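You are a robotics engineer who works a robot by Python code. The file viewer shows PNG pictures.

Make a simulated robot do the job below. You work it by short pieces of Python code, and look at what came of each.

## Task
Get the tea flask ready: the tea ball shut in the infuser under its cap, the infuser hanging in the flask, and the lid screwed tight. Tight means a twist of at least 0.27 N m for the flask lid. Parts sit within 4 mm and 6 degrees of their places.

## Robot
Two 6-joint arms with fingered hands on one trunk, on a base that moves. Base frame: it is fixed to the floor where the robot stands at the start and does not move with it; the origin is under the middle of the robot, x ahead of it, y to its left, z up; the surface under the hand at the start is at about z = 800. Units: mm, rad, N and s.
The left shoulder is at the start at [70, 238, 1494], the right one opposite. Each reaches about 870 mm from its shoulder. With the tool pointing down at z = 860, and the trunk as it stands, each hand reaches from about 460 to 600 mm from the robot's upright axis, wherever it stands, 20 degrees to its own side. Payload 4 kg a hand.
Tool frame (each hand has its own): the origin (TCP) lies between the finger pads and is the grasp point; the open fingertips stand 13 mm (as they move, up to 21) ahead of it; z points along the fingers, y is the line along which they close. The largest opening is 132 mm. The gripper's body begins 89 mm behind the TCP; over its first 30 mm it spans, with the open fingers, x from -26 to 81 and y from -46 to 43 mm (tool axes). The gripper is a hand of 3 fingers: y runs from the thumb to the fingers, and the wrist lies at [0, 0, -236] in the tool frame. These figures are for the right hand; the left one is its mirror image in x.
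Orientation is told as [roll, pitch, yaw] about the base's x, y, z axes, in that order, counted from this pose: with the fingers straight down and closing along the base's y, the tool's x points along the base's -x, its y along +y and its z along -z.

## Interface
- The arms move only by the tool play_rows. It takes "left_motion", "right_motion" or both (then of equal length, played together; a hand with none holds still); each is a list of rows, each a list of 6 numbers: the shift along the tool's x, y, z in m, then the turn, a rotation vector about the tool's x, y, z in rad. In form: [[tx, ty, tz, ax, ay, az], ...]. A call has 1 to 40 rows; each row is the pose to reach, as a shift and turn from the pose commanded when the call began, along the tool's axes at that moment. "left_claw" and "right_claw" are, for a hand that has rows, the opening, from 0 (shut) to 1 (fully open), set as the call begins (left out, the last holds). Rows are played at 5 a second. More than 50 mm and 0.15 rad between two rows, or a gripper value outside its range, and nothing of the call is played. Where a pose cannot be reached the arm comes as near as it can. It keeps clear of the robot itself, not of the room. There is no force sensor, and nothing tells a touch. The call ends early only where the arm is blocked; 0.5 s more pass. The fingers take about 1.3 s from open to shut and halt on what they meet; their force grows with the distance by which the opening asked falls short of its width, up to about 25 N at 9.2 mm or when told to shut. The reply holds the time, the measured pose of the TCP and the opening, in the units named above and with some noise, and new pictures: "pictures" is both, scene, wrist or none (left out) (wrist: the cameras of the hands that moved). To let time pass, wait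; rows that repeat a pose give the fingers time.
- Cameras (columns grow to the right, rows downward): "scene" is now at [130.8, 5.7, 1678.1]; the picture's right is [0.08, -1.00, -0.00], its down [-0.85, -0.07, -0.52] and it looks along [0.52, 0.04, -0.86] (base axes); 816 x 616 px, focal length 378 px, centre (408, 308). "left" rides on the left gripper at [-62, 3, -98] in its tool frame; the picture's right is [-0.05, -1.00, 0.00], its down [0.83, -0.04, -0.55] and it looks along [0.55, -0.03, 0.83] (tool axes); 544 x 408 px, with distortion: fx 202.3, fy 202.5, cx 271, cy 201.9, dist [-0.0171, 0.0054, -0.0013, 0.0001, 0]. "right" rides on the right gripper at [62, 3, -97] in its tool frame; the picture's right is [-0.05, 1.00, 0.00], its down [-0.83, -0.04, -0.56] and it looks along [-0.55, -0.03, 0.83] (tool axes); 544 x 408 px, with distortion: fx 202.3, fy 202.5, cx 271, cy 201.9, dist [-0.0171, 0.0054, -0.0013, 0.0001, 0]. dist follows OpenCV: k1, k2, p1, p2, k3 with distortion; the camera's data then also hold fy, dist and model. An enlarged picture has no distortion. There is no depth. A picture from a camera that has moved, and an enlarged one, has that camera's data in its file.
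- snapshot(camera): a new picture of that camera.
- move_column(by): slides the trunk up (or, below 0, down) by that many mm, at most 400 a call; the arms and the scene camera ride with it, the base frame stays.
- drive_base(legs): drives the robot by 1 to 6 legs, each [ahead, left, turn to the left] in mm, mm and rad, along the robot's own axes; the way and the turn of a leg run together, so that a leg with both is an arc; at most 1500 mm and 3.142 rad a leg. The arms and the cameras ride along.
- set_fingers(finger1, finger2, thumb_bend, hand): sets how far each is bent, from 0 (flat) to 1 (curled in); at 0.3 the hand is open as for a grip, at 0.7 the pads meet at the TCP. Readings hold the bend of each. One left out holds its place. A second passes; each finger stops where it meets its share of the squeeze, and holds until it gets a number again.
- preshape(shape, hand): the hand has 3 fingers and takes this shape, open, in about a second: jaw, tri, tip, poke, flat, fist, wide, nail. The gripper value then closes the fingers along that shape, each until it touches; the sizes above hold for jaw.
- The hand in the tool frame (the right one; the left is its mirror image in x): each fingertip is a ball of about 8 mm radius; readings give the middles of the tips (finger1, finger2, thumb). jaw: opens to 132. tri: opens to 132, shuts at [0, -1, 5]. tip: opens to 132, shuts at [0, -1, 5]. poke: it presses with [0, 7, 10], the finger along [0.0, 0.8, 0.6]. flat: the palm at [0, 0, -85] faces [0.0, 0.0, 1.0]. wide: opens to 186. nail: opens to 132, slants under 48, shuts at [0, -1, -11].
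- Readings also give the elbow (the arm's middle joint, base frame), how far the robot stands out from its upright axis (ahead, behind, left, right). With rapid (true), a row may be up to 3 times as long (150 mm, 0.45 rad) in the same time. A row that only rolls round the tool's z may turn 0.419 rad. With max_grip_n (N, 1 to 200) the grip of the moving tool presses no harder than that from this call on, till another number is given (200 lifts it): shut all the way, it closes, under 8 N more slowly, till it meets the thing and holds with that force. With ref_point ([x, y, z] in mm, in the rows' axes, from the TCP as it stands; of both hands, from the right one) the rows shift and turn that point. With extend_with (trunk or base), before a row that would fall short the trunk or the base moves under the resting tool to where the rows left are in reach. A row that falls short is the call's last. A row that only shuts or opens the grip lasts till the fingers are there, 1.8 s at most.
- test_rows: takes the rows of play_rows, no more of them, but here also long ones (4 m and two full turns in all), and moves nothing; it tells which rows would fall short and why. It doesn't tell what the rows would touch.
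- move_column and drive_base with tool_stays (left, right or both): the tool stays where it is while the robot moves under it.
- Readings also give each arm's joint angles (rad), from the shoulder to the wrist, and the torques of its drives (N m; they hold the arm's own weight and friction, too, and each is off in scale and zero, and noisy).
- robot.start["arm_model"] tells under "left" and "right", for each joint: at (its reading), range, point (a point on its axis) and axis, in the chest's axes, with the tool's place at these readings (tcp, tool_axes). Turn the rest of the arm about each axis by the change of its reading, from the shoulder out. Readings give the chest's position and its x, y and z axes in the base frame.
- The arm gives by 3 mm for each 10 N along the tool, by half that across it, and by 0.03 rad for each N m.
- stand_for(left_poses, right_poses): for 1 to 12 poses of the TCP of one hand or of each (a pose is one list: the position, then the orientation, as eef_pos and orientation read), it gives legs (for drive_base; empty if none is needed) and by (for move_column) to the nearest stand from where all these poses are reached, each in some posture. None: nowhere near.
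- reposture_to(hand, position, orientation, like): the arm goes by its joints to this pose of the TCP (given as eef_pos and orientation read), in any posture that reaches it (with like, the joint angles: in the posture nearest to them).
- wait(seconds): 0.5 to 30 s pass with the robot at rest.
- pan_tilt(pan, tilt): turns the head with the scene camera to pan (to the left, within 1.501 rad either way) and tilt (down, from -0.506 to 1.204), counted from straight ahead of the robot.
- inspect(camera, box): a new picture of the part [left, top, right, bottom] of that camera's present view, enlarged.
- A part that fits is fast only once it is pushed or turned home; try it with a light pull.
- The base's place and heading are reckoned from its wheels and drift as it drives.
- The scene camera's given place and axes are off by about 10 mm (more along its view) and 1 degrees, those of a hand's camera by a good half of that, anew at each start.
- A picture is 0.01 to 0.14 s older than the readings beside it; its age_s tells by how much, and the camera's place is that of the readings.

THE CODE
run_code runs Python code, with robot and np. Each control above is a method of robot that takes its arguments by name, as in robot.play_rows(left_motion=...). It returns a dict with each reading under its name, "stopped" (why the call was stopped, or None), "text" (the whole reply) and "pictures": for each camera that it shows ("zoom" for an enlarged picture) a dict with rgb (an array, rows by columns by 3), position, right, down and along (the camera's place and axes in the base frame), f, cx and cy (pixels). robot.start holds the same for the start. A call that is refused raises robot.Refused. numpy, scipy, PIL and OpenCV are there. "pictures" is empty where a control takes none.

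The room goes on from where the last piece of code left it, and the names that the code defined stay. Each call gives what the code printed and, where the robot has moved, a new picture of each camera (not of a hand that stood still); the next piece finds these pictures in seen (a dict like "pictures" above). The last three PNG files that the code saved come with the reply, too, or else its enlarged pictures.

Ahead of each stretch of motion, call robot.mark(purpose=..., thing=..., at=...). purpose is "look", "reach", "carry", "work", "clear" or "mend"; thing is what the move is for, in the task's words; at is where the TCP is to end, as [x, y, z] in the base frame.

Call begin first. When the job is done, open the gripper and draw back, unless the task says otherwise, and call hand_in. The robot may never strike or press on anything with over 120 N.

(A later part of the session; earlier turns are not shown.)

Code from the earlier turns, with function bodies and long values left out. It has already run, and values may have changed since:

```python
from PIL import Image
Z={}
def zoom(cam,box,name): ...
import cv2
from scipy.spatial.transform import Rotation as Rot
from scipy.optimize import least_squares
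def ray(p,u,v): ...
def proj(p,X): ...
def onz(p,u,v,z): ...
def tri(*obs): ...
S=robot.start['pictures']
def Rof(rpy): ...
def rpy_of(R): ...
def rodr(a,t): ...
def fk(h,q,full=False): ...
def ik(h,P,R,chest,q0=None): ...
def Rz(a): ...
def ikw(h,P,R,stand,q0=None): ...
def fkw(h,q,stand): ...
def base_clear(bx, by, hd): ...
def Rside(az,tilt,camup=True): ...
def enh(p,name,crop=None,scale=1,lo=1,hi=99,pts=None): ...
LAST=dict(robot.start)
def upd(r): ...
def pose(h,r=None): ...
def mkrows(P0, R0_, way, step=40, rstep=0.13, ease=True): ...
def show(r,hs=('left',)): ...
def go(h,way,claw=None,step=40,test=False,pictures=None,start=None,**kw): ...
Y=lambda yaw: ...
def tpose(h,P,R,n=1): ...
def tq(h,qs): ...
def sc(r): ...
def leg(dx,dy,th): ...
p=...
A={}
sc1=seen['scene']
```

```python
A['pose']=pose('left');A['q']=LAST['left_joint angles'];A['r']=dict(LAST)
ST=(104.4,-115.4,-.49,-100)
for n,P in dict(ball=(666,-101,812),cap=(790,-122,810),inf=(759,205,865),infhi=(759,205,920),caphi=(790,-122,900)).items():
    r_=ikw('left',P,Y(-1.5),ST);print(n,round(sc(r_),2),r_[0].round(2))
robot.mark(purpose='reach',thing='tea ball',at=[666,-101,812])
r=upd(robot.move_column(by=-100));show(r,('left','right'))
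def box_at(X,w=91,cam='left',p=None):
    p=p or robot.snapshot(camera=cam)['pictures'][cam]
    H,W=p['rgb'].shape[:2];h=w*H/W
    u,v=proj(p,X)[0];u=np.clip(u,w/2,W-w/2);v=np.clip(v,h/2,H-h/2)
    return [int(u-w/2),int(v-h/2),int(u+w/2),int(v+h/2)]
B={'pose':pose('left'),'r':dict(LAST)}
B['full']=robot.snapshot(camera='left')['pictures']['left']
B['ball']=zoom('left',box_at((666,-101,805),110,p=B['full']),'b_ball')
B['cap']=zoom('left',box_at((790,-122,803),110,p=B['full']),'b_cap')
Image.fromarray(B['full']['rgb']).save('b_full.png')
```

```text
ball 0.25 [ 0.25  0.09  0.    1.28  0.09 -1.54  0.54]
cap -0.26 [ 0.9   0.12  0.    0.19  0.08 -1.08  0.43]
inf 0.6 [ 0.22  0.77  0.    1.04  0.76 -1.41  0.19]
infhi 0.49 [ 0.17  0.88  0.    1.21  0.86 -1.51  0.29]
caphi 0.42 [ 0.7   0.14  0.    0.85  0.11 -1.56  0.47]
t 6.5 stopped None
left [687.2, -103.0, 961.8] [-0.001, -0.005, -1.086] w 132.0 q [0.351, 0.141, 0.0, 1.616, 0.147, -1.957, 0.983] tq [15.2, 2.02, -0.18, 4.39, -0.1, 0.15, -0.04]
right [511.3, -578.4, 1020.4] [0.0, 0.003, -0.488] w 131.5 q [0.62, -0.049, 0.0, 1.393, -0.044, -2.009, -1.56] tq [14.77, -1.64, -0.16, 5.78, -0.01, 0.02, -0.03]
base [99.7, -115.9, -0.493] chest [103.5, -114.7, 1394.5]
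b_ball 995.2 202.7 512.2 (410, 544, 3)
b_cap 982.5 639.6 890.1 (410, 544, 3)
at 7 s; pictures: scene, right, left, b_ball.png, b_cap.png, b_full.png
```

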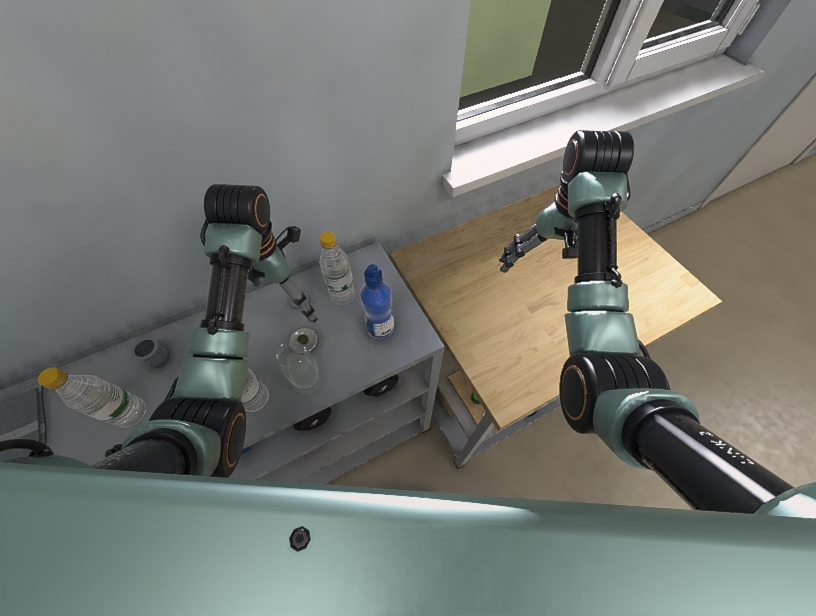

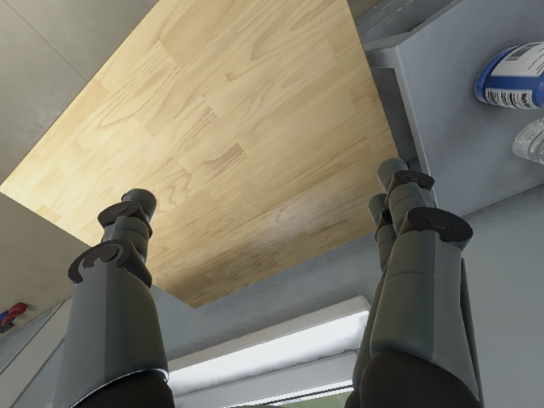

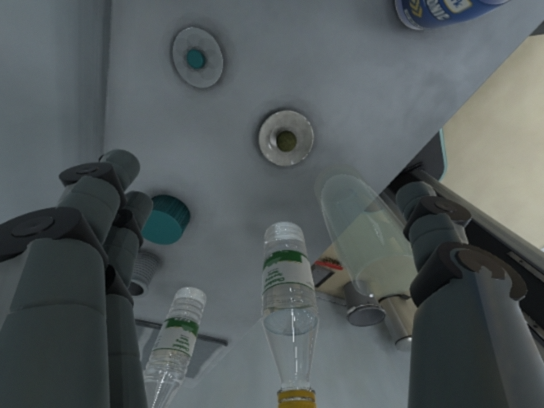

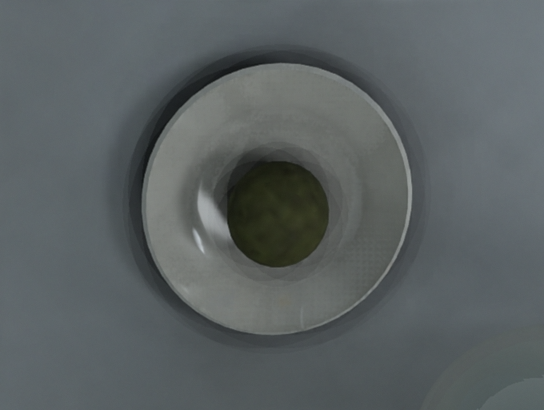

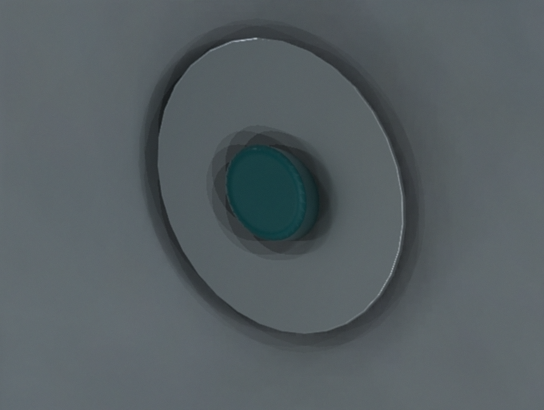

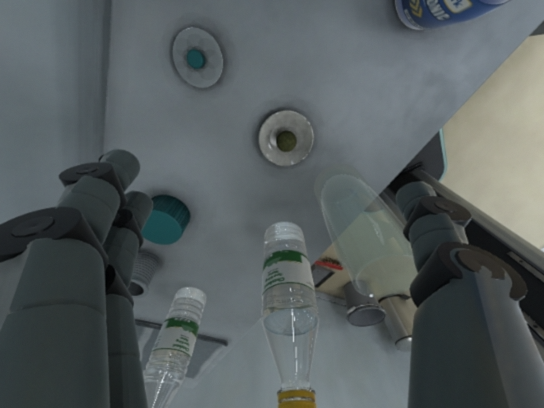

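```python
from scipy.ndimage import map_coordinates,gaussian_filter
def ell_pts(e,n=120):
    (cx,cy),(a,b),t=e;t=np.radians(t);s=np.linspace(0,2*np.pi,n,endpoint=False)
    c,sn=np.cos(t),np.sin(t);x=a/2*np.cos(s);y=b/2*np.sin(s);nx=np.cos(s)/a;ny=np.sin(s)/b
    P=np.stack([cx+c*x-sn*y,cy+sn*x+c*y],1);N=np.stack([c*nx-sn*ny,sn*nx+c*ny],1)
    return P,N/np.linalg.norm(N,axis=1)[:,None]
def chan(p,mode):
    a=p['rgb'].astype(float)
    if mode=='lum':g=a.mean(2)
    elif mode=='teal':g=(a[...,1]+a[...,2])/2-a[...,0]
    elif mode=='olive':g=(a[...,0]+a[...,1])/2-2*a[...,2]
    return gaussian_filter(g,0.9)
def edges(p,pts,mode='lum',sign=-1,win=(6,3,2),keep=None,ell=None):
    g=chan(p,mode);e=ell or cv2.fitEllipse(np.array(pts,np.float32))
    for w in win:
        P,N=ell_pts(e);s=np.arange(-w,w+.01,.25)
        if keep is not None:k=np.array([keep(*x) for x in P]);P,N=P[k],N[k]
        Q=P[:,None]+N[:,None]*s[None,:,None]
        v=map_coordinates(g,[Q[...,1],Q[...,0]],order=1,mode='nearest');d=np.gradient(v,axis=1)
        d=np.abs(d) if sign==0 else d*sign
        i=d.argmax(1);E=Q[np.arange(len(P)),i];good=d.max(1)>0.3*np.median(d.max(1))
        for it in range(3):
            e=cv2.fitEllipse(E[good].astype(np.float32));PP,_=ell_pts(e,1500)
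            dist=np.min(np.linalg.norm(E[:,None]-PP[None],axis=2),1);good=dist<max(.7,2.5*np.median(dist))
    return E[good]
def draw(items,name,scale=1):
    ims=[]
    for p,Es in items:
        a=np.clip(p['rgb'].astype(float)*1.5,0,255).astype(np.uint8)
        a=cv2.resize(a,None,fx=scale,fy=scale,interpolation=cv2.INTER_CUBIC)
        for E,c in zip(Es,[(255,0,0),(255,255,0),(0,255,255),(255,0,255),(0,255,0),(0,0,255)]):
            for u,v in E: cv2.circle(a,(int(round((u+.5)*scale-.5)),int(round((v+.5)*scale-.5))),1,c,-1)
        ims.append(a)
    H=max(i.shape[0] for i in ims);ims=[np.pad(i,((0,H-i.shape[0]),(0,0),(0,0))) for i in ims]
    Image.fromarray(np.hstack(ims)).save(name+'.png')
def circ(cx,cy,rx,ry): return [(cx+rx*np.cos(t),cy+ry*np.sin(t)) for t in np.linspace(0,6,8)]
OBS=[] # (view name, picture, feature, edge points)
VIEW={'A':A['pose'],'B':B['pose']}
def add(v,p,f,E): OBS.append((v,p,f,E));return E
e1=add('A',A['ball'],'dish',edges(A['ball'],circ(272,204,121,127)));e2=add('A',A['ball'],'ball',edges(A['ball'],circ(273,215,45,48),sign=1))
e3=add('B',B['ball'],'dish',edges(B['ball'],circ(277,199,135,136)));e4=add('B',B['ball'],'ball',edges(B['ball'],circ(278,214,51,53),sign=1))
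draw([(A['ball'],[e1,e2]),(B['ball'],[e3,e4])],'d1')
e1=add('A',A['cap'],'cap',edges(A['cap'],[(260,79),(176,180),(384,225),(295,330),(200,105),(350,135),(355,305),(205,270)]))
e2=add('A',A['cap'],'knob',edges(A['cap'],[(265,170),(239,203),(305,215),(280,248),(250,235),(293,183)],'teal',keep=lambda u,v:u<272+ (v-209)*.2))
e3=add('B',B['cap'],'cap',edges(B['cap'],[(255,38),(158,150),(404,220),(310,333),(180,75),(365,105),(380,295),(200,265)]))
e4=add('B',B['cap'],'knob',edges(B['cap'],[(255,146),(227,182),(305,205),(278,239),(240,220),(291,166)],'teal',keep=lambda u,v:u<266+(v-192)*.25))
draw([(A['cap'],[e1,e2]),(B['cap'],[e3,e4])],'d2')
def rays(p,E):
    E=np.asarray(E,float)
    if 'dist' in p and p['dist'] is not None:
        K=np.array([[p['f'],0,p['cx']],[0,p.get('fy',p['f']),p['cy']],[0,0,1.]])
        xy=cv2.undistortPoints(E[:,None],K,np.array(p['dist'],float))[:,0]
    else: xy=(E-[p['cx'],p['cy']])/[p['f'],p.get('fy',p['f'])]
    d=np.c_[xy,np.ones(len(E))]@np.array([p['right'],p['down'],p['along']])
    return np.array(p['position'],float),d/np.linalg.norm(d,axis=1)[:,None]
def resid(o,d,x,sphere):
    c=x[:3];D=np.linalg.norm(c-o)
    if sphere: return (np.arccos(np.clip(d@(c-o)/D,-1,1))-np.arcsin(x[3]/D))*1000
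    X=o+d*((c[2]-o[2])/d[:,2])[:,None];rv=X[:,:2]-c[:2];n=np.linalg.norm(rv,axis=1)
    Q=np.c_[c[:2]+rv/n[:,None]*x[3],np.full(len(X),c[2])];T=np.c_[-rv[:,1]/n,rv[:,0]/n,np.zeros(len(X))]
    m=np.cross(T,Q-o);m/=np.linalg.norm(m,axis=1)[:,None]
    return (m*d).sum(1)*1000
def fit(f,x0,views=None):
    ob=[rays(p,E) for v,p,ff,E in OBS if ff==f and(views is None or v in views)]
    s=least_squares(lambda x:np.concatenate([resid(o,d,x,f=='ball') for o,d in ob]),x0,loss='soft_l1');return s.x,np.std(s.fun)
for f,x0 in dict(ball=(666,-101,808,12),dish=(666,-101,802,32),cap=(790,-122,800,25),knob=(790,-122,812,8)).items(): print(f,fit(f,x0))
```

```text
ball (array([ 666.81, -102.13,  814.84,   12.48]), np.float64(1.266042834320868))
dish (array([ 667.28, -102.55,  812.36,   33.3 ]), np.float64(1.258507201852059))
cap (array([ 787.74, -125.02,  810.25,   24.9 ]), np.float64(1.49647168579981))
knob (array([ 787.44, -125.15,  821.14,    7.79]), np.float64(1.5429104051367062))
at 7 s; pictures: d1.png, d2.png
```

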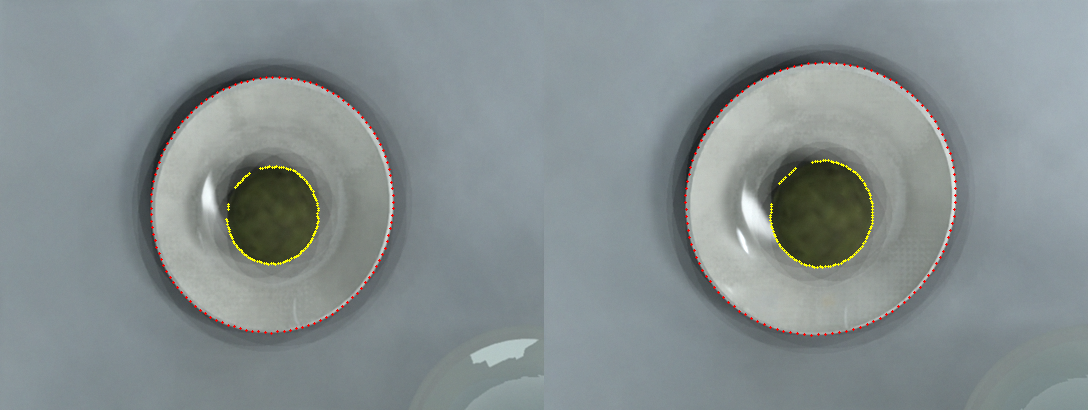

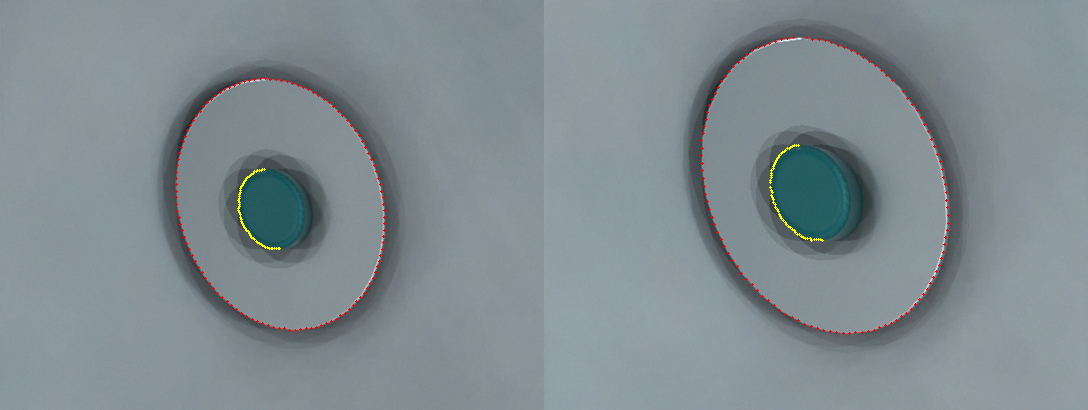

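```python
r=go('left',[((667,-102,900),Y(-1.2)),((667,-102,862),Y(-1.3))],claw=42/132,step=35)
print(r['left_fingertips'],r['left_bend'])
def view(n):
    V={'pose':pose('left'),'r':dict(LAST)};VIEW[n]=V['pose'];V['full']=robot.snapshot(camera='left')['pictures']['left'];return V
C=view('C')
C['ball']=zoom('left',box_at((667,-102,835),230,p=C['full']),'c_ball')
C['cap']=zoom('left',box_at((788,-125,812),140,p=C['full']),'c_cap')
C['sc']=zoom('scene',box_at((667,-102,880),160,cam='scene'),'c_sc')
```

```text
t 7.8 stopped None
left [668.0, -101.3, 859.8] [0.0, 0.0, -1.3] w 72.0 q [0.244, 0.099, 0.0, 1.438, 0.098, -1.679, 0.749] tq [13.35, 1.48, -0.36, 5.03, -0.05, 0.03, 0.06]
base [99.7, -115.9, -0.493] chest [103.5, -114.6, 1394.5]
[[-12.4, 38.0, 5.0], [12.2, 38.0, 5.3], [-0.1, -49.4, 3.2]] [0.52, 0.52, 0.44]
c_ball 475.1 272.0 262.1 (410, 544, 3)
c_cap 771.8 939.0 701.5 (410, 544, 3)
c_sc 1924.5 988.4 234.2 (616, 816, 3)
at 8 s; pictures: scene, left, c_ball.png, c_cap.png, c_sc.png
```

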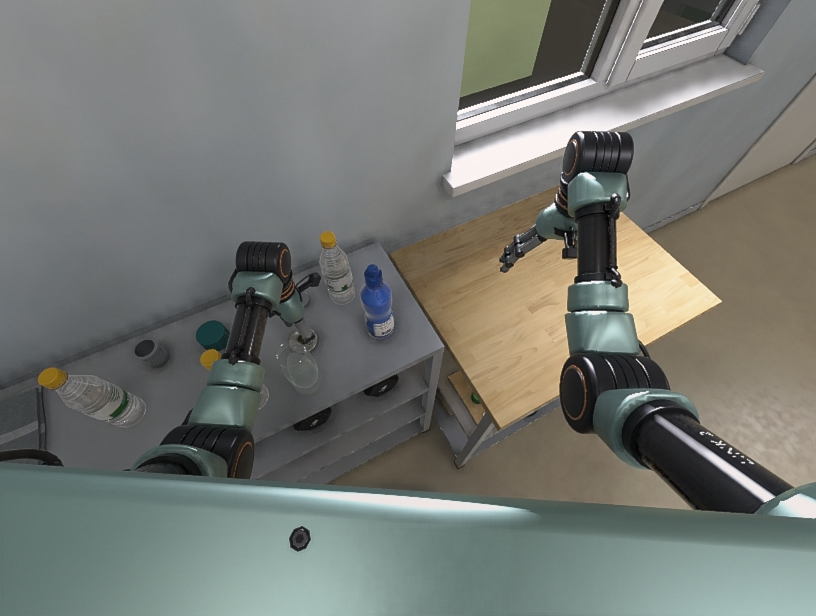

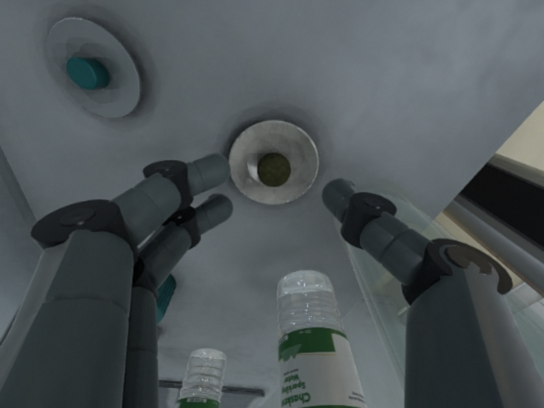

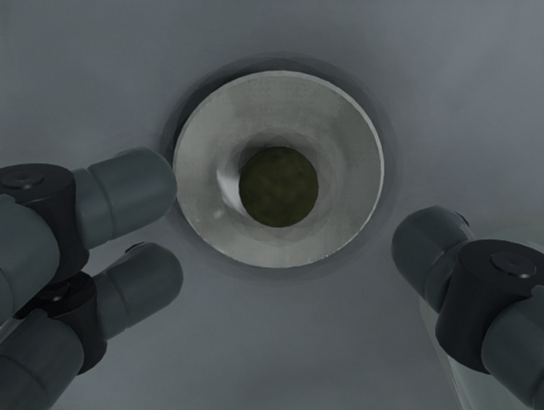

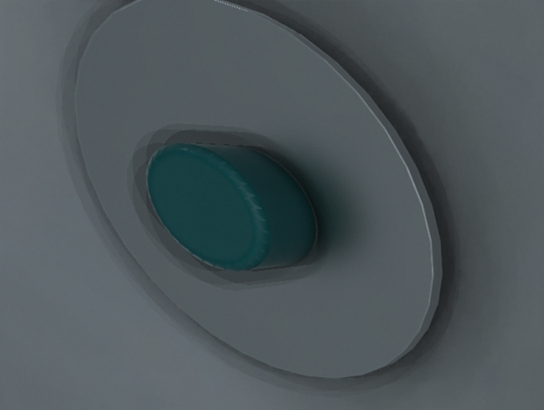

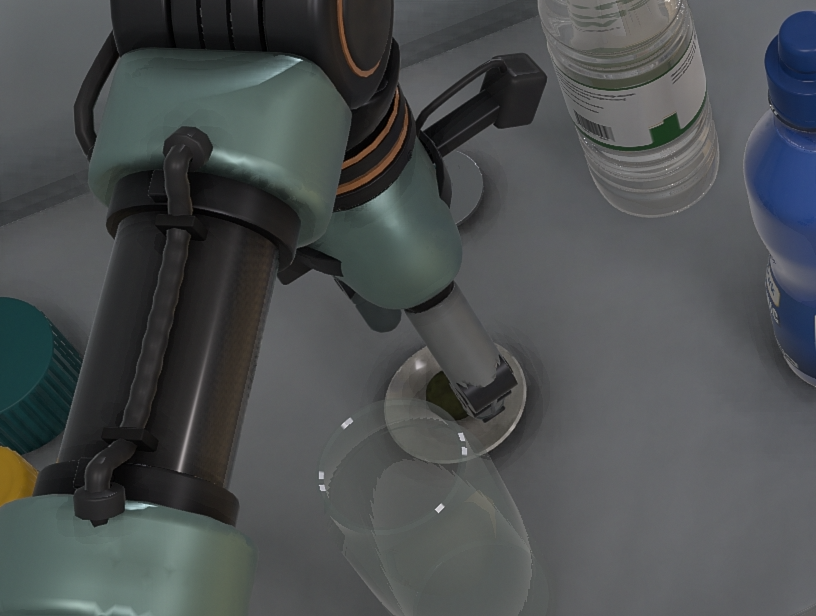

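```python
r=upd(robot.wait(seconds=0.5));show(r);print(r['left_fingertips'],r['left_bend'])
P,R=pose('left')
f=robot.snapshot(camera='left')['pictures']['left']
tips=np.array(r['left_fingertips'])@R.T+P
print(proj(f,tips))
draw([(f,[proj(f,tips)]),(C['full'],[proj(C['full'],tips)])],'d1')
zoom('left',[300,130,544,408],'c_th')
```

```text
t 8.8 stopped None
left [667.9, -101.5, 860.1] [0.001, -0.002, -1.298] w 38.6 q [0.243, 0.099, 0.0, 1.44, 0.098, -1.679, 0.75] tq [14.35, 1.99, -0.2, 4.84, -0.06, 0.07, 0.0]
base [99.7, -115.9, -0.493] chest [103.5, -114.7, 1394.5]
[[-12.3, 26.9, 5.4], [11.4, 27.3, 4.7], [0.5, -28.5, 4.9]] [0.59, 0.59, 0.58]
[[223.51 172.25]
 [225.63 207.21]
 [316.97 196.26]]
c_th 293.9 136.2 104.8 (410, 544, 3)
at 9 s; pictures: scene, left, d1.png, c_th.png
```

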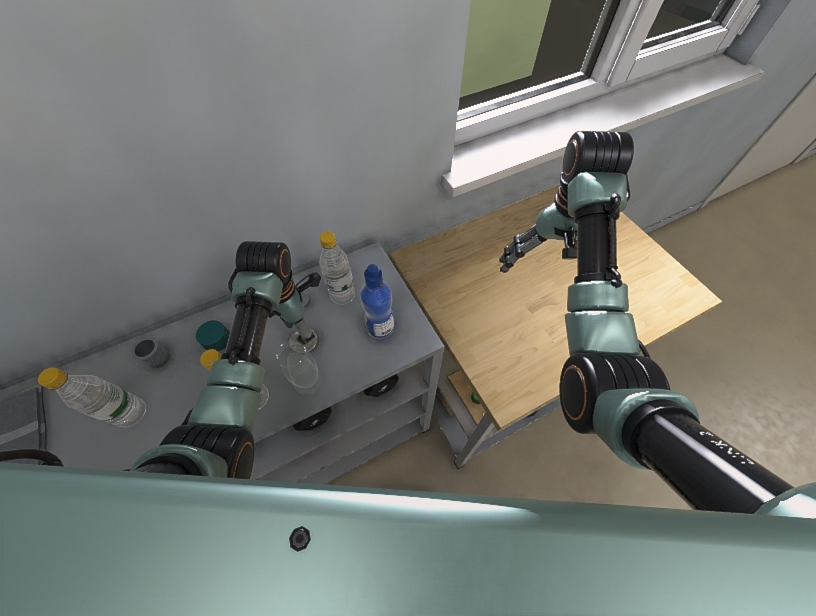

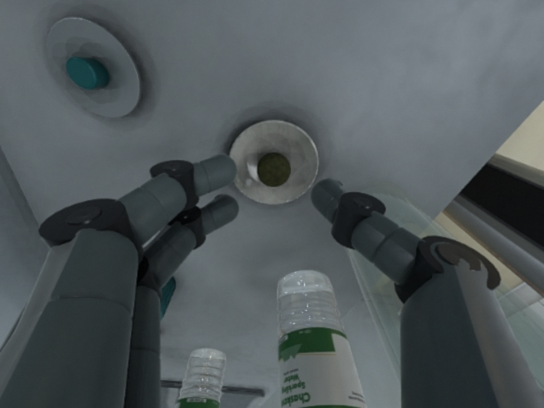

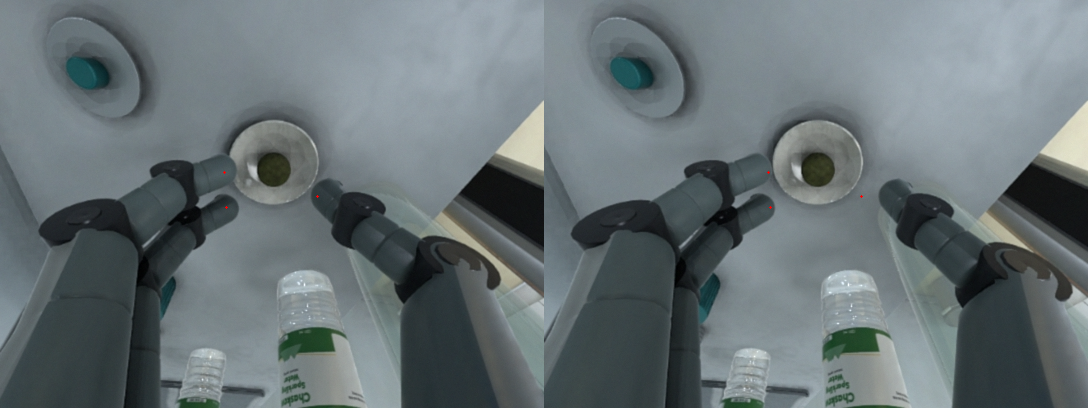

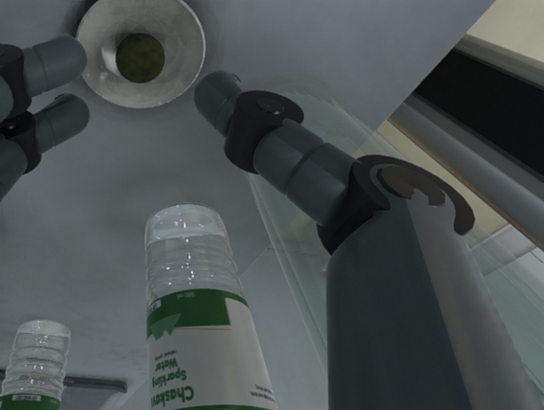

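```python
C=view('C')
C['ball']=zoom('left',[200,110,350,223],'c_ball')
C['cap']=zoom('left',[10,5,170,125],'c_cap')
P,R=pose('left')
tips=np.array(r['left_fingertips'])@R.T+P
def sph(p,c,rad,n=40):
    o=np.array(p['position']);d=c-o;D=np.linalg.norm(d);d/=D;a=np.cross(d,[0,0,1.]);a/=np.linalg.norm(a);b=np.cross(d,a)
    t=np.linspace(0,2*np.pi,n,endpoint=False);k=np.tan(np.arcsin(rad/D))
    return proj(p,o+100*(d+k*(np.outer(np.cos(t),a)+np.outer(np.sin(t),b))))
def ring(c,rad,n=60):
    t=np.linspace(0,2*np.pi,n,endpoint=False);return np.array(c[:3],float)+rad*np.c_[np.cos(t),np.sin(t),0*t]
draw([(C['ball'],[sph(C['ball'],t,8) for t in tips]+[sph(C['ball'],np.array([666.8,-102.1,814.8]),12.5),proj(C['ball'],ring([667.3,-102.5,812.4],33.3))])],'d1',2)
```

```text
c_ball 730.7 257.4 332.7 (410, 544, 3)
c_cap 676.2 883.2 665.1 (410, 544, 3)
at 9 s; pictures: c_ball.png, c_cap.png, d1.png
```

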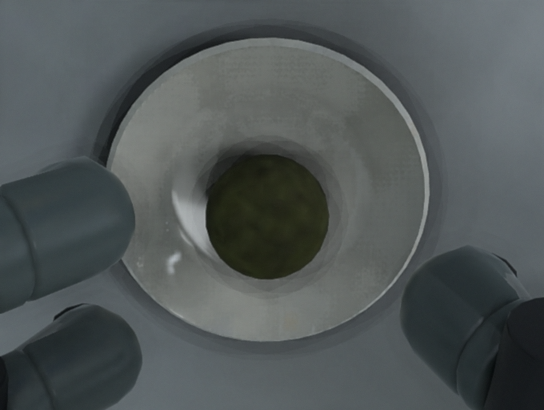

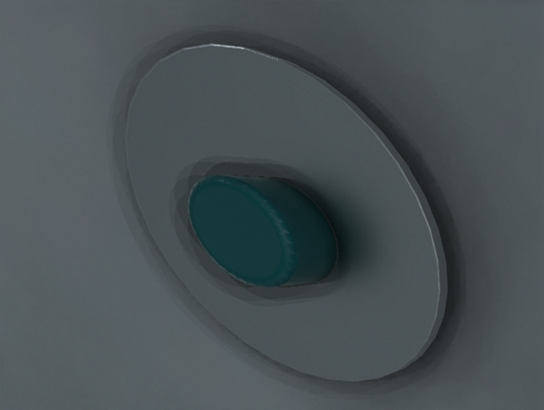

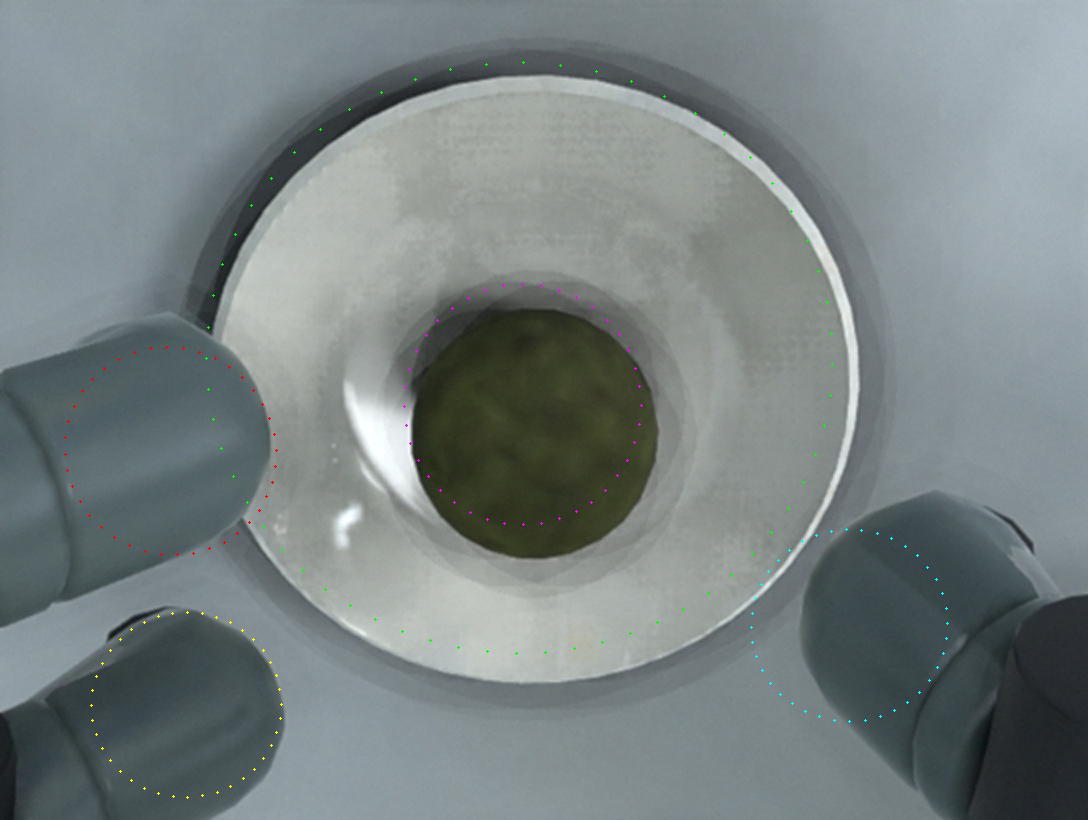

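```python
def snapE(p,pts,mode='lum',sign=0,w=4):
    # snap a polyline of rough outline points to the strongest edge
    pts=np.array(pts,float);g=chan(p,mode)
    s=np.r_[0,np.cumsum(np.linalg.norm(np.diff(pts,axis=0),axis=1))]
    from scipy.interpolate import CubicSpline
    cs=CubicSpline(s,pts);t=np.linspace(0,s[-1],25);P=cs(t);T=cs(t,1);N=np.c_[T[:,1],-T[:,0]];N/=np.linalg.norm(N,axis=1)[:,None]
    k=np.arange(-w,w+.01,.2);Q=P[:,None]+N[:,None]*k[None,:,None]
    d=np.gradient(map_coordinates(g,[Q[...,1],Q[...,0]],order=1,mode='nearest'),axis=1)
    d=np.abs(d) if sign==0 else d*sign
    return Q[np.arange(len(P)),d.argmax(1)]
p=C['ball']
e1=add('C',p,'dish',edges(p,circ(268,189,161,152),keep=lambda u,v:not(u<150 and 140<v<280)))
e2=add('C',p,'ball',edges(p,circ(267,216,61,62),sign=1))
t1=snapE(p,[(110,173),(127,192),(135,218),(130,244),(120,261),(100,272)])
t2=snapE(p,[(105,309),(130,324),(142,354),(135,383),(118,402)])
t3=snapE(p,[(440,253),(415,274),(401,305),(407,338),(420,358)])
TIP=[(p,C['pose'],r['left_fingertips'][i],t) for i,t in enumerate((t1,t2,t3))]
e3=add('C',C['cap'],'cap',edges(C['cap'],[(215,44),(126,130),(150,68),(439,280),(365,380),(340,105),(415,350),(215,300),(150,215)],keep=lambda u,v:v>u*.75-110))
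e4=add('C',C['cap'],'knob',edges(C['cap'],[(215,177),(189,207),(290,255),(268,287),(220,262),(260,198)],'teal',keep=lambda u,v:u<240+(v-232)*.45))
draw([(p,[e1,e2,t1,t2,t3]),(C['cap'],[e3,e4])],'d1')
a=A['full']
o1=snapE(a,[(116,149.5),(128,151),(137,158),(140,168),(136,178)],w=2)
o2=snapE(a,[(138,191),(147,194),(152,203),(150,213)],w=2)
o3=snapE(a,[(424,182),(412,182),(401,188),(396,198),(399,208)],w=2)
for i,(t,x) in enumerate(zip((o1,o2,o3),([-12,74,5],[12,74,5],[0,-75,4]))): TIP.append((a,A['pose'],x,t))
enh(a,'d2',(80,130,460,240),3,pts=np.r_[o1,o2,o3])
```

```text
at 9 s; pictures: d1.png, d2.png
```

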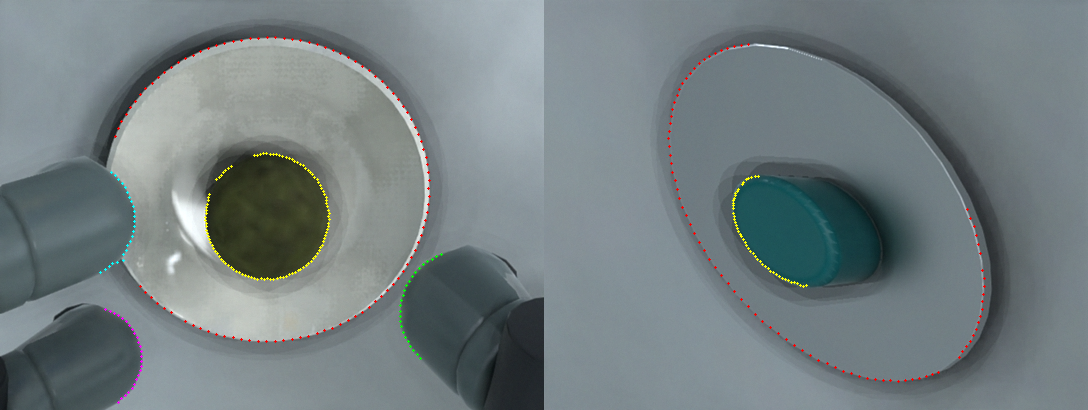

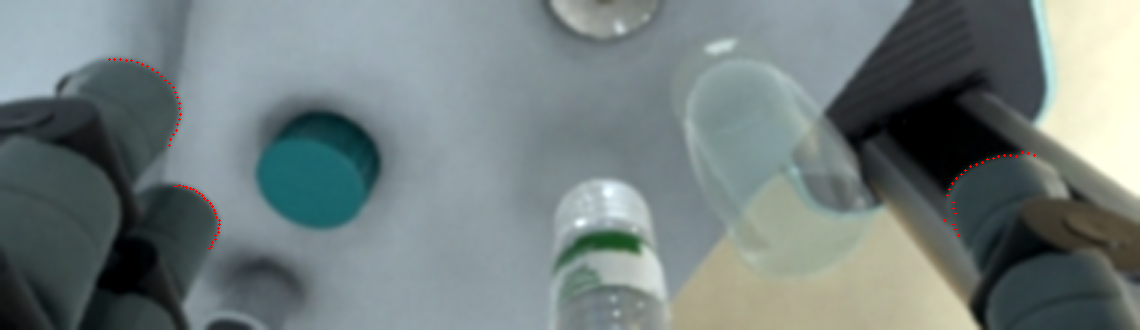

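```python
def camRP(p): return np.array(p['position'],float),np.array([p['right'],p['down'],p['along']]).T
for V in (A,B,C):
    P,R=V['pose'];o,Rc=camRP(V['full']);print(R.T@(o-P),np.round((R.T@Rc).T.ravel(),4).tolist())
Ms=[(V['pose'][1].T@(camRP(V['full'])[0]-V['pose'][0]),V['pose'][1].T@camRP(V['full'])[1]) for V in(A,B,C)]
Mt=np.mean([m[0] for m in Ms],0);MR=Rot.from_matrix([m[1] for m in Ms]).mean().as_matrix()
def camrays(p,E):
    o,d=rays(p,E);Rc=camRP(p)[1];return d@Rc
FEAT=dict(ball=[666,-101,815,12.5],dish=[667,-102,812,33],cap=[788,-125,810,25],knob=[788,-125,821,8])
def bundle(use=None,usetips=True,tipw=1.,verbose=True):
    obs=[(v,camRP(p),f,camrays(p,E[::max(1,len(E)//24)])) for v,p,f,E in OBS if use is None or f in use]
    fs=sorted({o[2] for o in obs});vs=sorted({o[0] for o in obs})
    tp=[(np.array(x,float),camrays(p,E[::3])) for p,ps,x,E in TIP] if usetips else []
    def un(x):
        return x[:6],x[6],{f:x[7+4*i:11+4*i] for i,f in enumerate(fs)},{v:x[7+4*len(fs)+6*i:13+4*len(fs)+6*i] for i,v in enumerate(vs)}
    def F(x):
        m,tr,fe,vv=un(x);dR=Rot.from_rotvec(m[3:]/1000).as_matrix();out=[m[:3]/4,m[3:]/8,[(tr-8.3)/.7]]
        W={v:Rot.from_rotvec(vv[v][3:]/1000).as_matrix() for v in vs}
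        for v in vs: out+= [vv[v][:3]/.5,vv[v][3:]/2]
        for v,(o,Rc),f,d in obs:
            out.append(resid(o+Rc@m[:3]+vv[v][:3],d@(W[v]@Rc@dR).T,fe[f],f.startswith('ball'))/1.5)
        for c,d in tp:
            out.append(resid(Mt+MR@m[:3],d@(MR@dR).T,np.r_[c,tr],True)/25*tipw)
        return np.concatenate(out)
    x0=np.r_[np.zeros(6),8.3,np.concatenate([FEAT[f] for f in fs]),np.zeros(6*len(vs))]
    s=least_squares(F,x0,loss='soft_l1');m,tr,fe,vv=un(s.x);sd=np.sqrt(np.diag(np.linalg.inv(s.jac.T@s.jac)));sm,_,sf,_=un(sd)
    if verbose:
        print('mount',m,'sd',sm,'in tool',MR@m[:3],'tipr',round(tr,2),'cost',round(s.cost,1))
        for f in fs:print(' ',f,fe[f],'sd',sf[f])
        for v in vs:print('  view',v,vv[v])
    return m,fe,vv
bundle(usetips=False);m,fe,vv=bundle()
```

```text
[-62.94   2.96 -97.11] [-0.0517, -0.9986, 0.0022, 0.8309, -0.0442, -0.5548, 0.554, -0.0268, 0.8321]
[-63.1    3.77 -97.29] [-0.0514, -0.9986, 0.0029, 0.8303, -0.0443, -0.5555, 0.555, -0.0263, 0.8316]
[-63.06   2.45 -98.87] [-0.0512, -0.9987, 0.0017, 0.831, -0.0436, -0.5547, 0.554, -0.027, 0.8321]
mount [-0.49  5.27  2.46  0.12  6.23  3.67] sd [3.27 5.79 4.86 4.27 6.51 8.25] in tool [ 5.77  0.19 -0.88] tipr 8.3 cost 47.1
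  ball [ 665.47 -101.26  832.7    11.38] sd [3.37 4.53 6.13 0.09]
  cap [ 780.37 -121.95  822.72   23.82] sd [3.41 4.57 6.17 0.13]
  dish [ 665.17 -100.74  826.76   31.66] sd [3.36 4.54 6.12 0.19]
  knob [ 780.26 -121.95  833.27    7.3 ] sd [3.41 4.56 6.17 0.1 ]
  view A [-0.01 -0.24 -0.21 -1.32 -0.05  0.67]
  view B [-0.31  0.14  1.45  0.89  0.86  0.59]
  view C [ 0.33  0.09 -0.33  0.02 -0.33 -1.46]
mount [-1.11  0.21 15.35  1.41  2.65  7.61] sd [0.81 0.8  2.05 3.75 5.23 7.44] in tool [ 8.74  0.69 12.65] tipr 8.47 cost 49.9
  ball [665.38 -98.38 819.21  11.37] sd [0.84 1.25 2.25 0.09]
  cap [ 780.14 -119.65  809.31   23.82] sd [0.95 1.49 2.18 0.13]
  dish [665.09 -97.85 813.24  31.64] sd [0.85 1.24 2.25 0.19]
  knob [ 780.01 -119.64  819.88    7.3 ] sd [0.93 1.48 2.14 0.1 ]
  view A [ 0.03 -0.22 -0.24 -1.19 -0.25  0.67]
  view B [-0.18  0.14  1.46  0.92  0.48  0.53]
  view C [ 0.15  0.07 -0.3   0.04  0.01 -1.37]
at 9 s; pictures: none, as the robot has not moved
```

```python
FEAT.update({k:list(v) for k,v in fe.items()});MOUNT=m.copy()
def cal(p,m=None):
    m=MOUNT if m is None else m
    o,Rc=camRP(p);R2=Rc@Rot.from_rotvec(m[3:]/1000).as_matrix();q=dict(p)
    q.update(position=o+Rc@m[:3],right=R2[:,0],down=R2[:,1],along=R2[:,2]);return q
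r=go('left',[((665,-98.7,840),Y(-1.3)),((665,-98.7,828),Y(-1.3))],claw=35/132,step=15)
D=view('D');print(r['left_fingertips'])
D['ball']=zoom('left',[190,125,360,253],'d_ball')
P,R=pose('left');tips=np.array(r['left_fingertips'])@R.T+P;p=cal(D['ball'])
draw([(p,[sph(p,t,8.5) for t in tips]+[sph(p,fe['ball'][:3],fe['ball'][3]),proj(p,ring(fe['dish'],fe['dish'][3]))])],'d1',2)
```

```text
t 9.8 stopped None
left [663.8, -99.2, 829.8] [0.001, -0.002, -1.298] w 35.5 q [0.232, 0.094, 0.0, 1.36, 0.094, -1.587, 0.744] tq [13.14, 1.92, -0.15, 5.04, -0.01, 0.03, -0.01]
base [99.7, -115.9, -0.493] chest [103.6, -114.7, 1394.5]
[[-12.0, 25.4, 4.8], [13.0, 26.2, 4.7], [0.3, -26.7, 3.5]]
d_ball 644.6 259.2 245.7 (410, 544, 3)
at 10 s; pictures: scene, left, d_ball.png, d1.png
```

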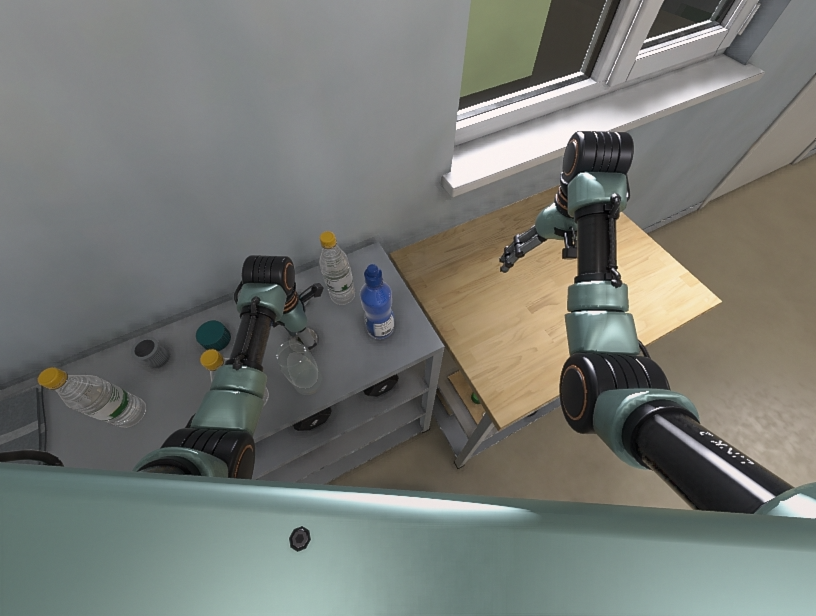

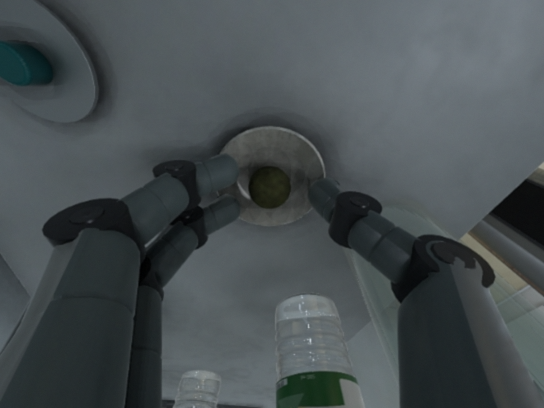

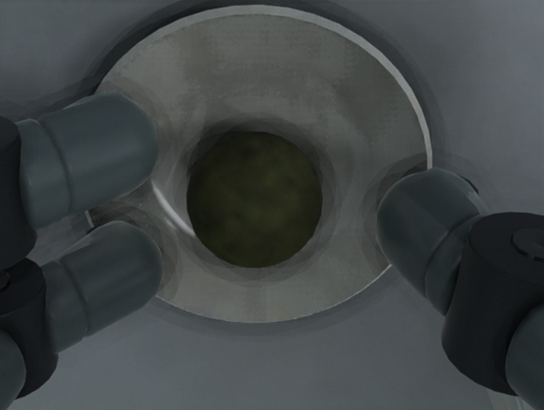

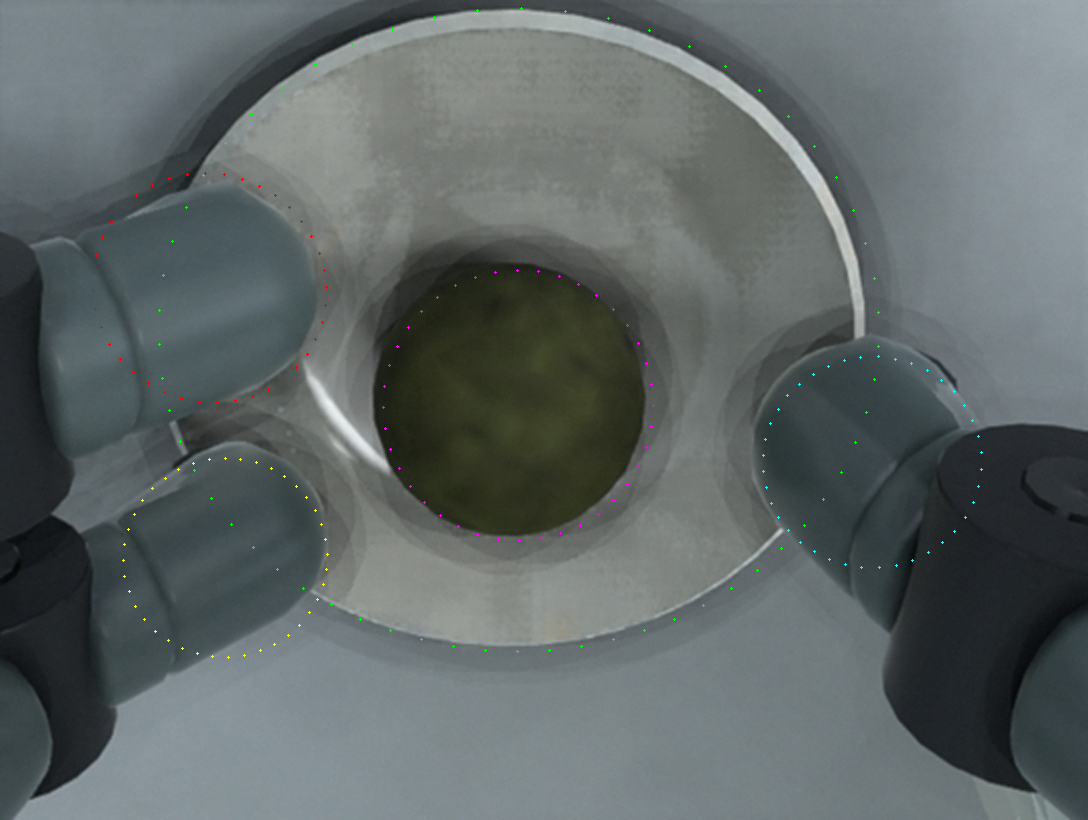

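```python
r=go('left',[((664.8,-98.7,825.3),Y(-1.3))])
r=upd(robot.play_rows(left_motion=[[0,0,0,0,0,0]],left_claw=0.0,max_grip_n=6));show(r);print(r['left_fingertips'],r['left_bend'])
E=view('E');E['ball']=zoom('left',[190,125,360,253],'e_ball')
```

```text
t 10.5 stopped None
left [665.7, -98.3, 826.7] [0.009, 0.004, -1.306] w 35.8 q [0.237, 0.093, 0.0, 1.34, 0.084, -1.574, 0.733] tq [12.68, 1.62, -0.18, 3.88, -0.06, 0.17, -0.01]
base [99.7, -115.9, -0.493] chest [102.7, -114.4, 1394.4]
t 11.2 stopped None
left [665.7, -99.2, 825.3] [0.003, 0.006, -1.307] w 27.7 q [0.237, 0.093, 0.0, 1.339, 0.084, -1.574, 0.733] tq [14.02, 1.75, -0.08, 4.25, -0.13, 0.18, -0.04]
base [99.7, -115.9, -0.493] chest [103.1, -114.5, 1394.3]
[[-11.9, 19.2, 5.6], [11.9, 19.1, 5.0], [0.3, -26.7, 3.5]] [0.63, 0.63, 0.59]
e_ball 644.6 259.2 245.7 (410, 544, 3)
at 11 s; pictures: scene, left, e_ball.png
```

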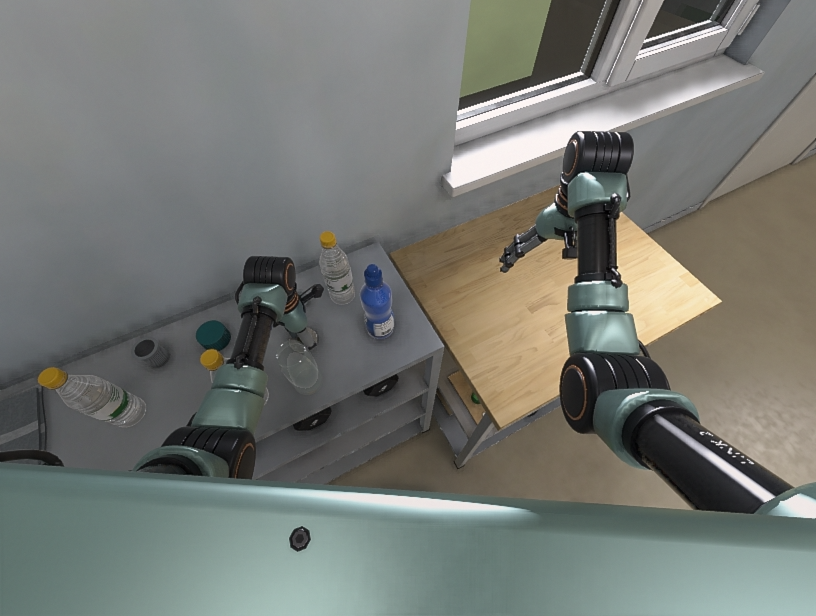

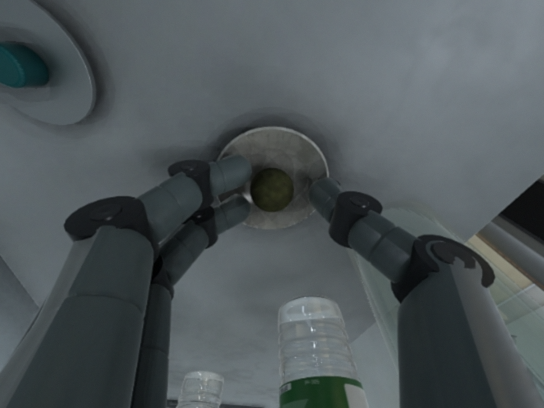

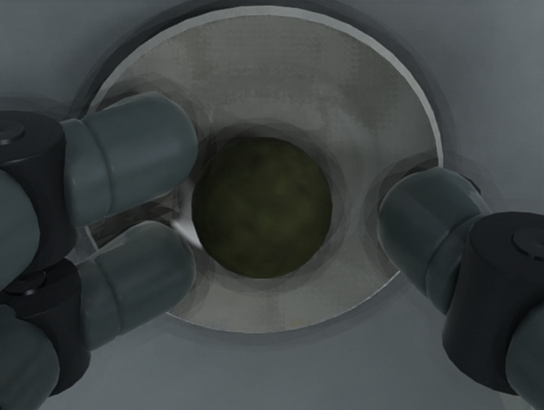

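```python
r=upd(robot.wait(seconds=1.0));show(r);print(r['left_fingertips'],r['left_bend'])
E=view('E');E['ball']=zoom('left',[190,125,360,253],'e_ball')
```

```text
t 12.2 stopped None
left [666.0, -99.0, 826.3] [0.001, 0.006, -1.307] w 14.9 q [0.241, 0.093, 0.0, 1.333, 0.086, -1.576, 0.733] tq [13.34, 1.66, -0.05, 4.59, -0.08, 0.18, 0.02]
base [99.7, -115.9, -0.493] chest [103.7, -113.7, 1393.5]
[[-11.8, 5.4, 6.0], [12.1, 6.7, 5.1], [0.3, -26.7, 3.5]] [0.71, 0.7, 0.6]
e_ball 644.6 259.2 245.7 (410, 544, 3)
at 12 s; pictures: scene, left, e_ball.png
```

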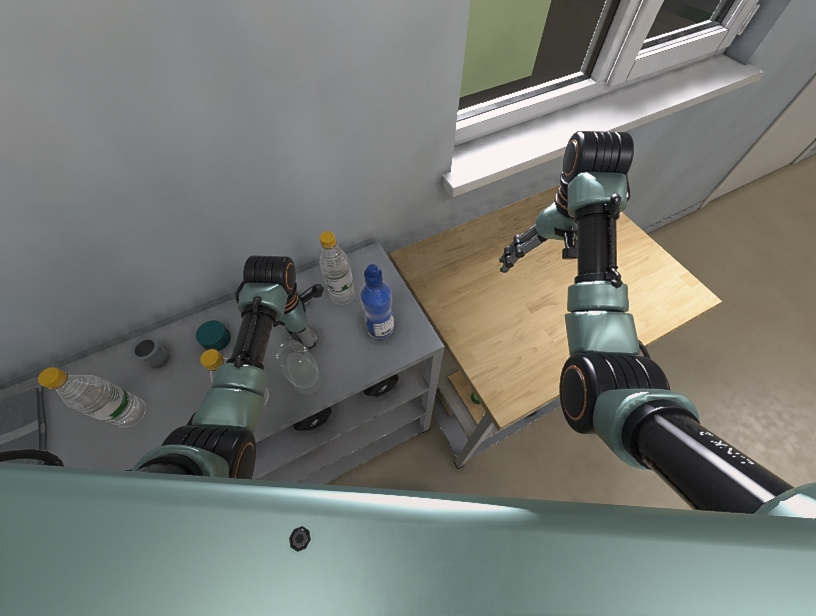

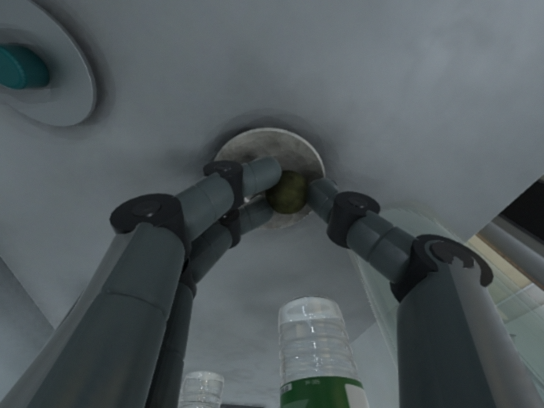

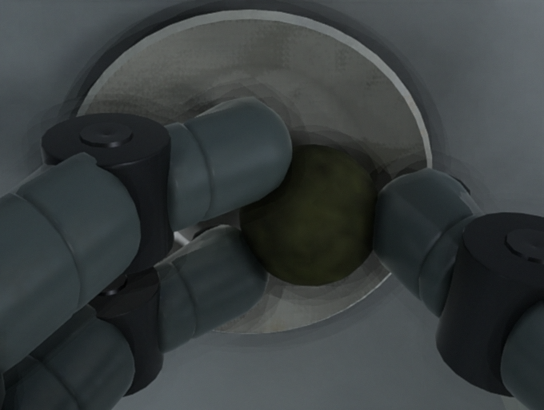

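```python
robot.mark(purpose='carry',thing='tea ball',at=[752,205,875])
r=go('left',[((666,-99,842),Y(-1.3),8),((668,-95,885),Y(-1.3),22)]);print(r['left_fingertips'],r['left_bend'])
F=view('F');F['ball']=zoom('left',[190,125,360,253],'f_ball')
F['sc']=zoom('scene',[110,300,246,403],'f_sc')
```

```text
t 14.3 stopped None
left [668.1, -94.8, 884.8] [-0.006, -0.003, -1.296] w 15.0 q [0.241, 0.124, 0.0, 1.517, 0.126, -1.758, 0.757] tq [14.42, 1.42, -0.34, 4.94, -0.12, -0.01, 0.01]
base [99.7, -115.9, -0.493] chest [103.9, -113.6, 1393.5]
[[-11.5, 5.2, 5.2], [12.1, 6.7, 5.1], [-0.6, -24.8, 3.7]] [0.71, 0.7, 0.6]
f_ball 644.6 259.2 245.7 (410, 544, 3)
f_sc 2260.9 1783.5 47.8 (616, 816, 3)
at 14 s; pictures: scene, left, f_ball.png, f_sc.png
```

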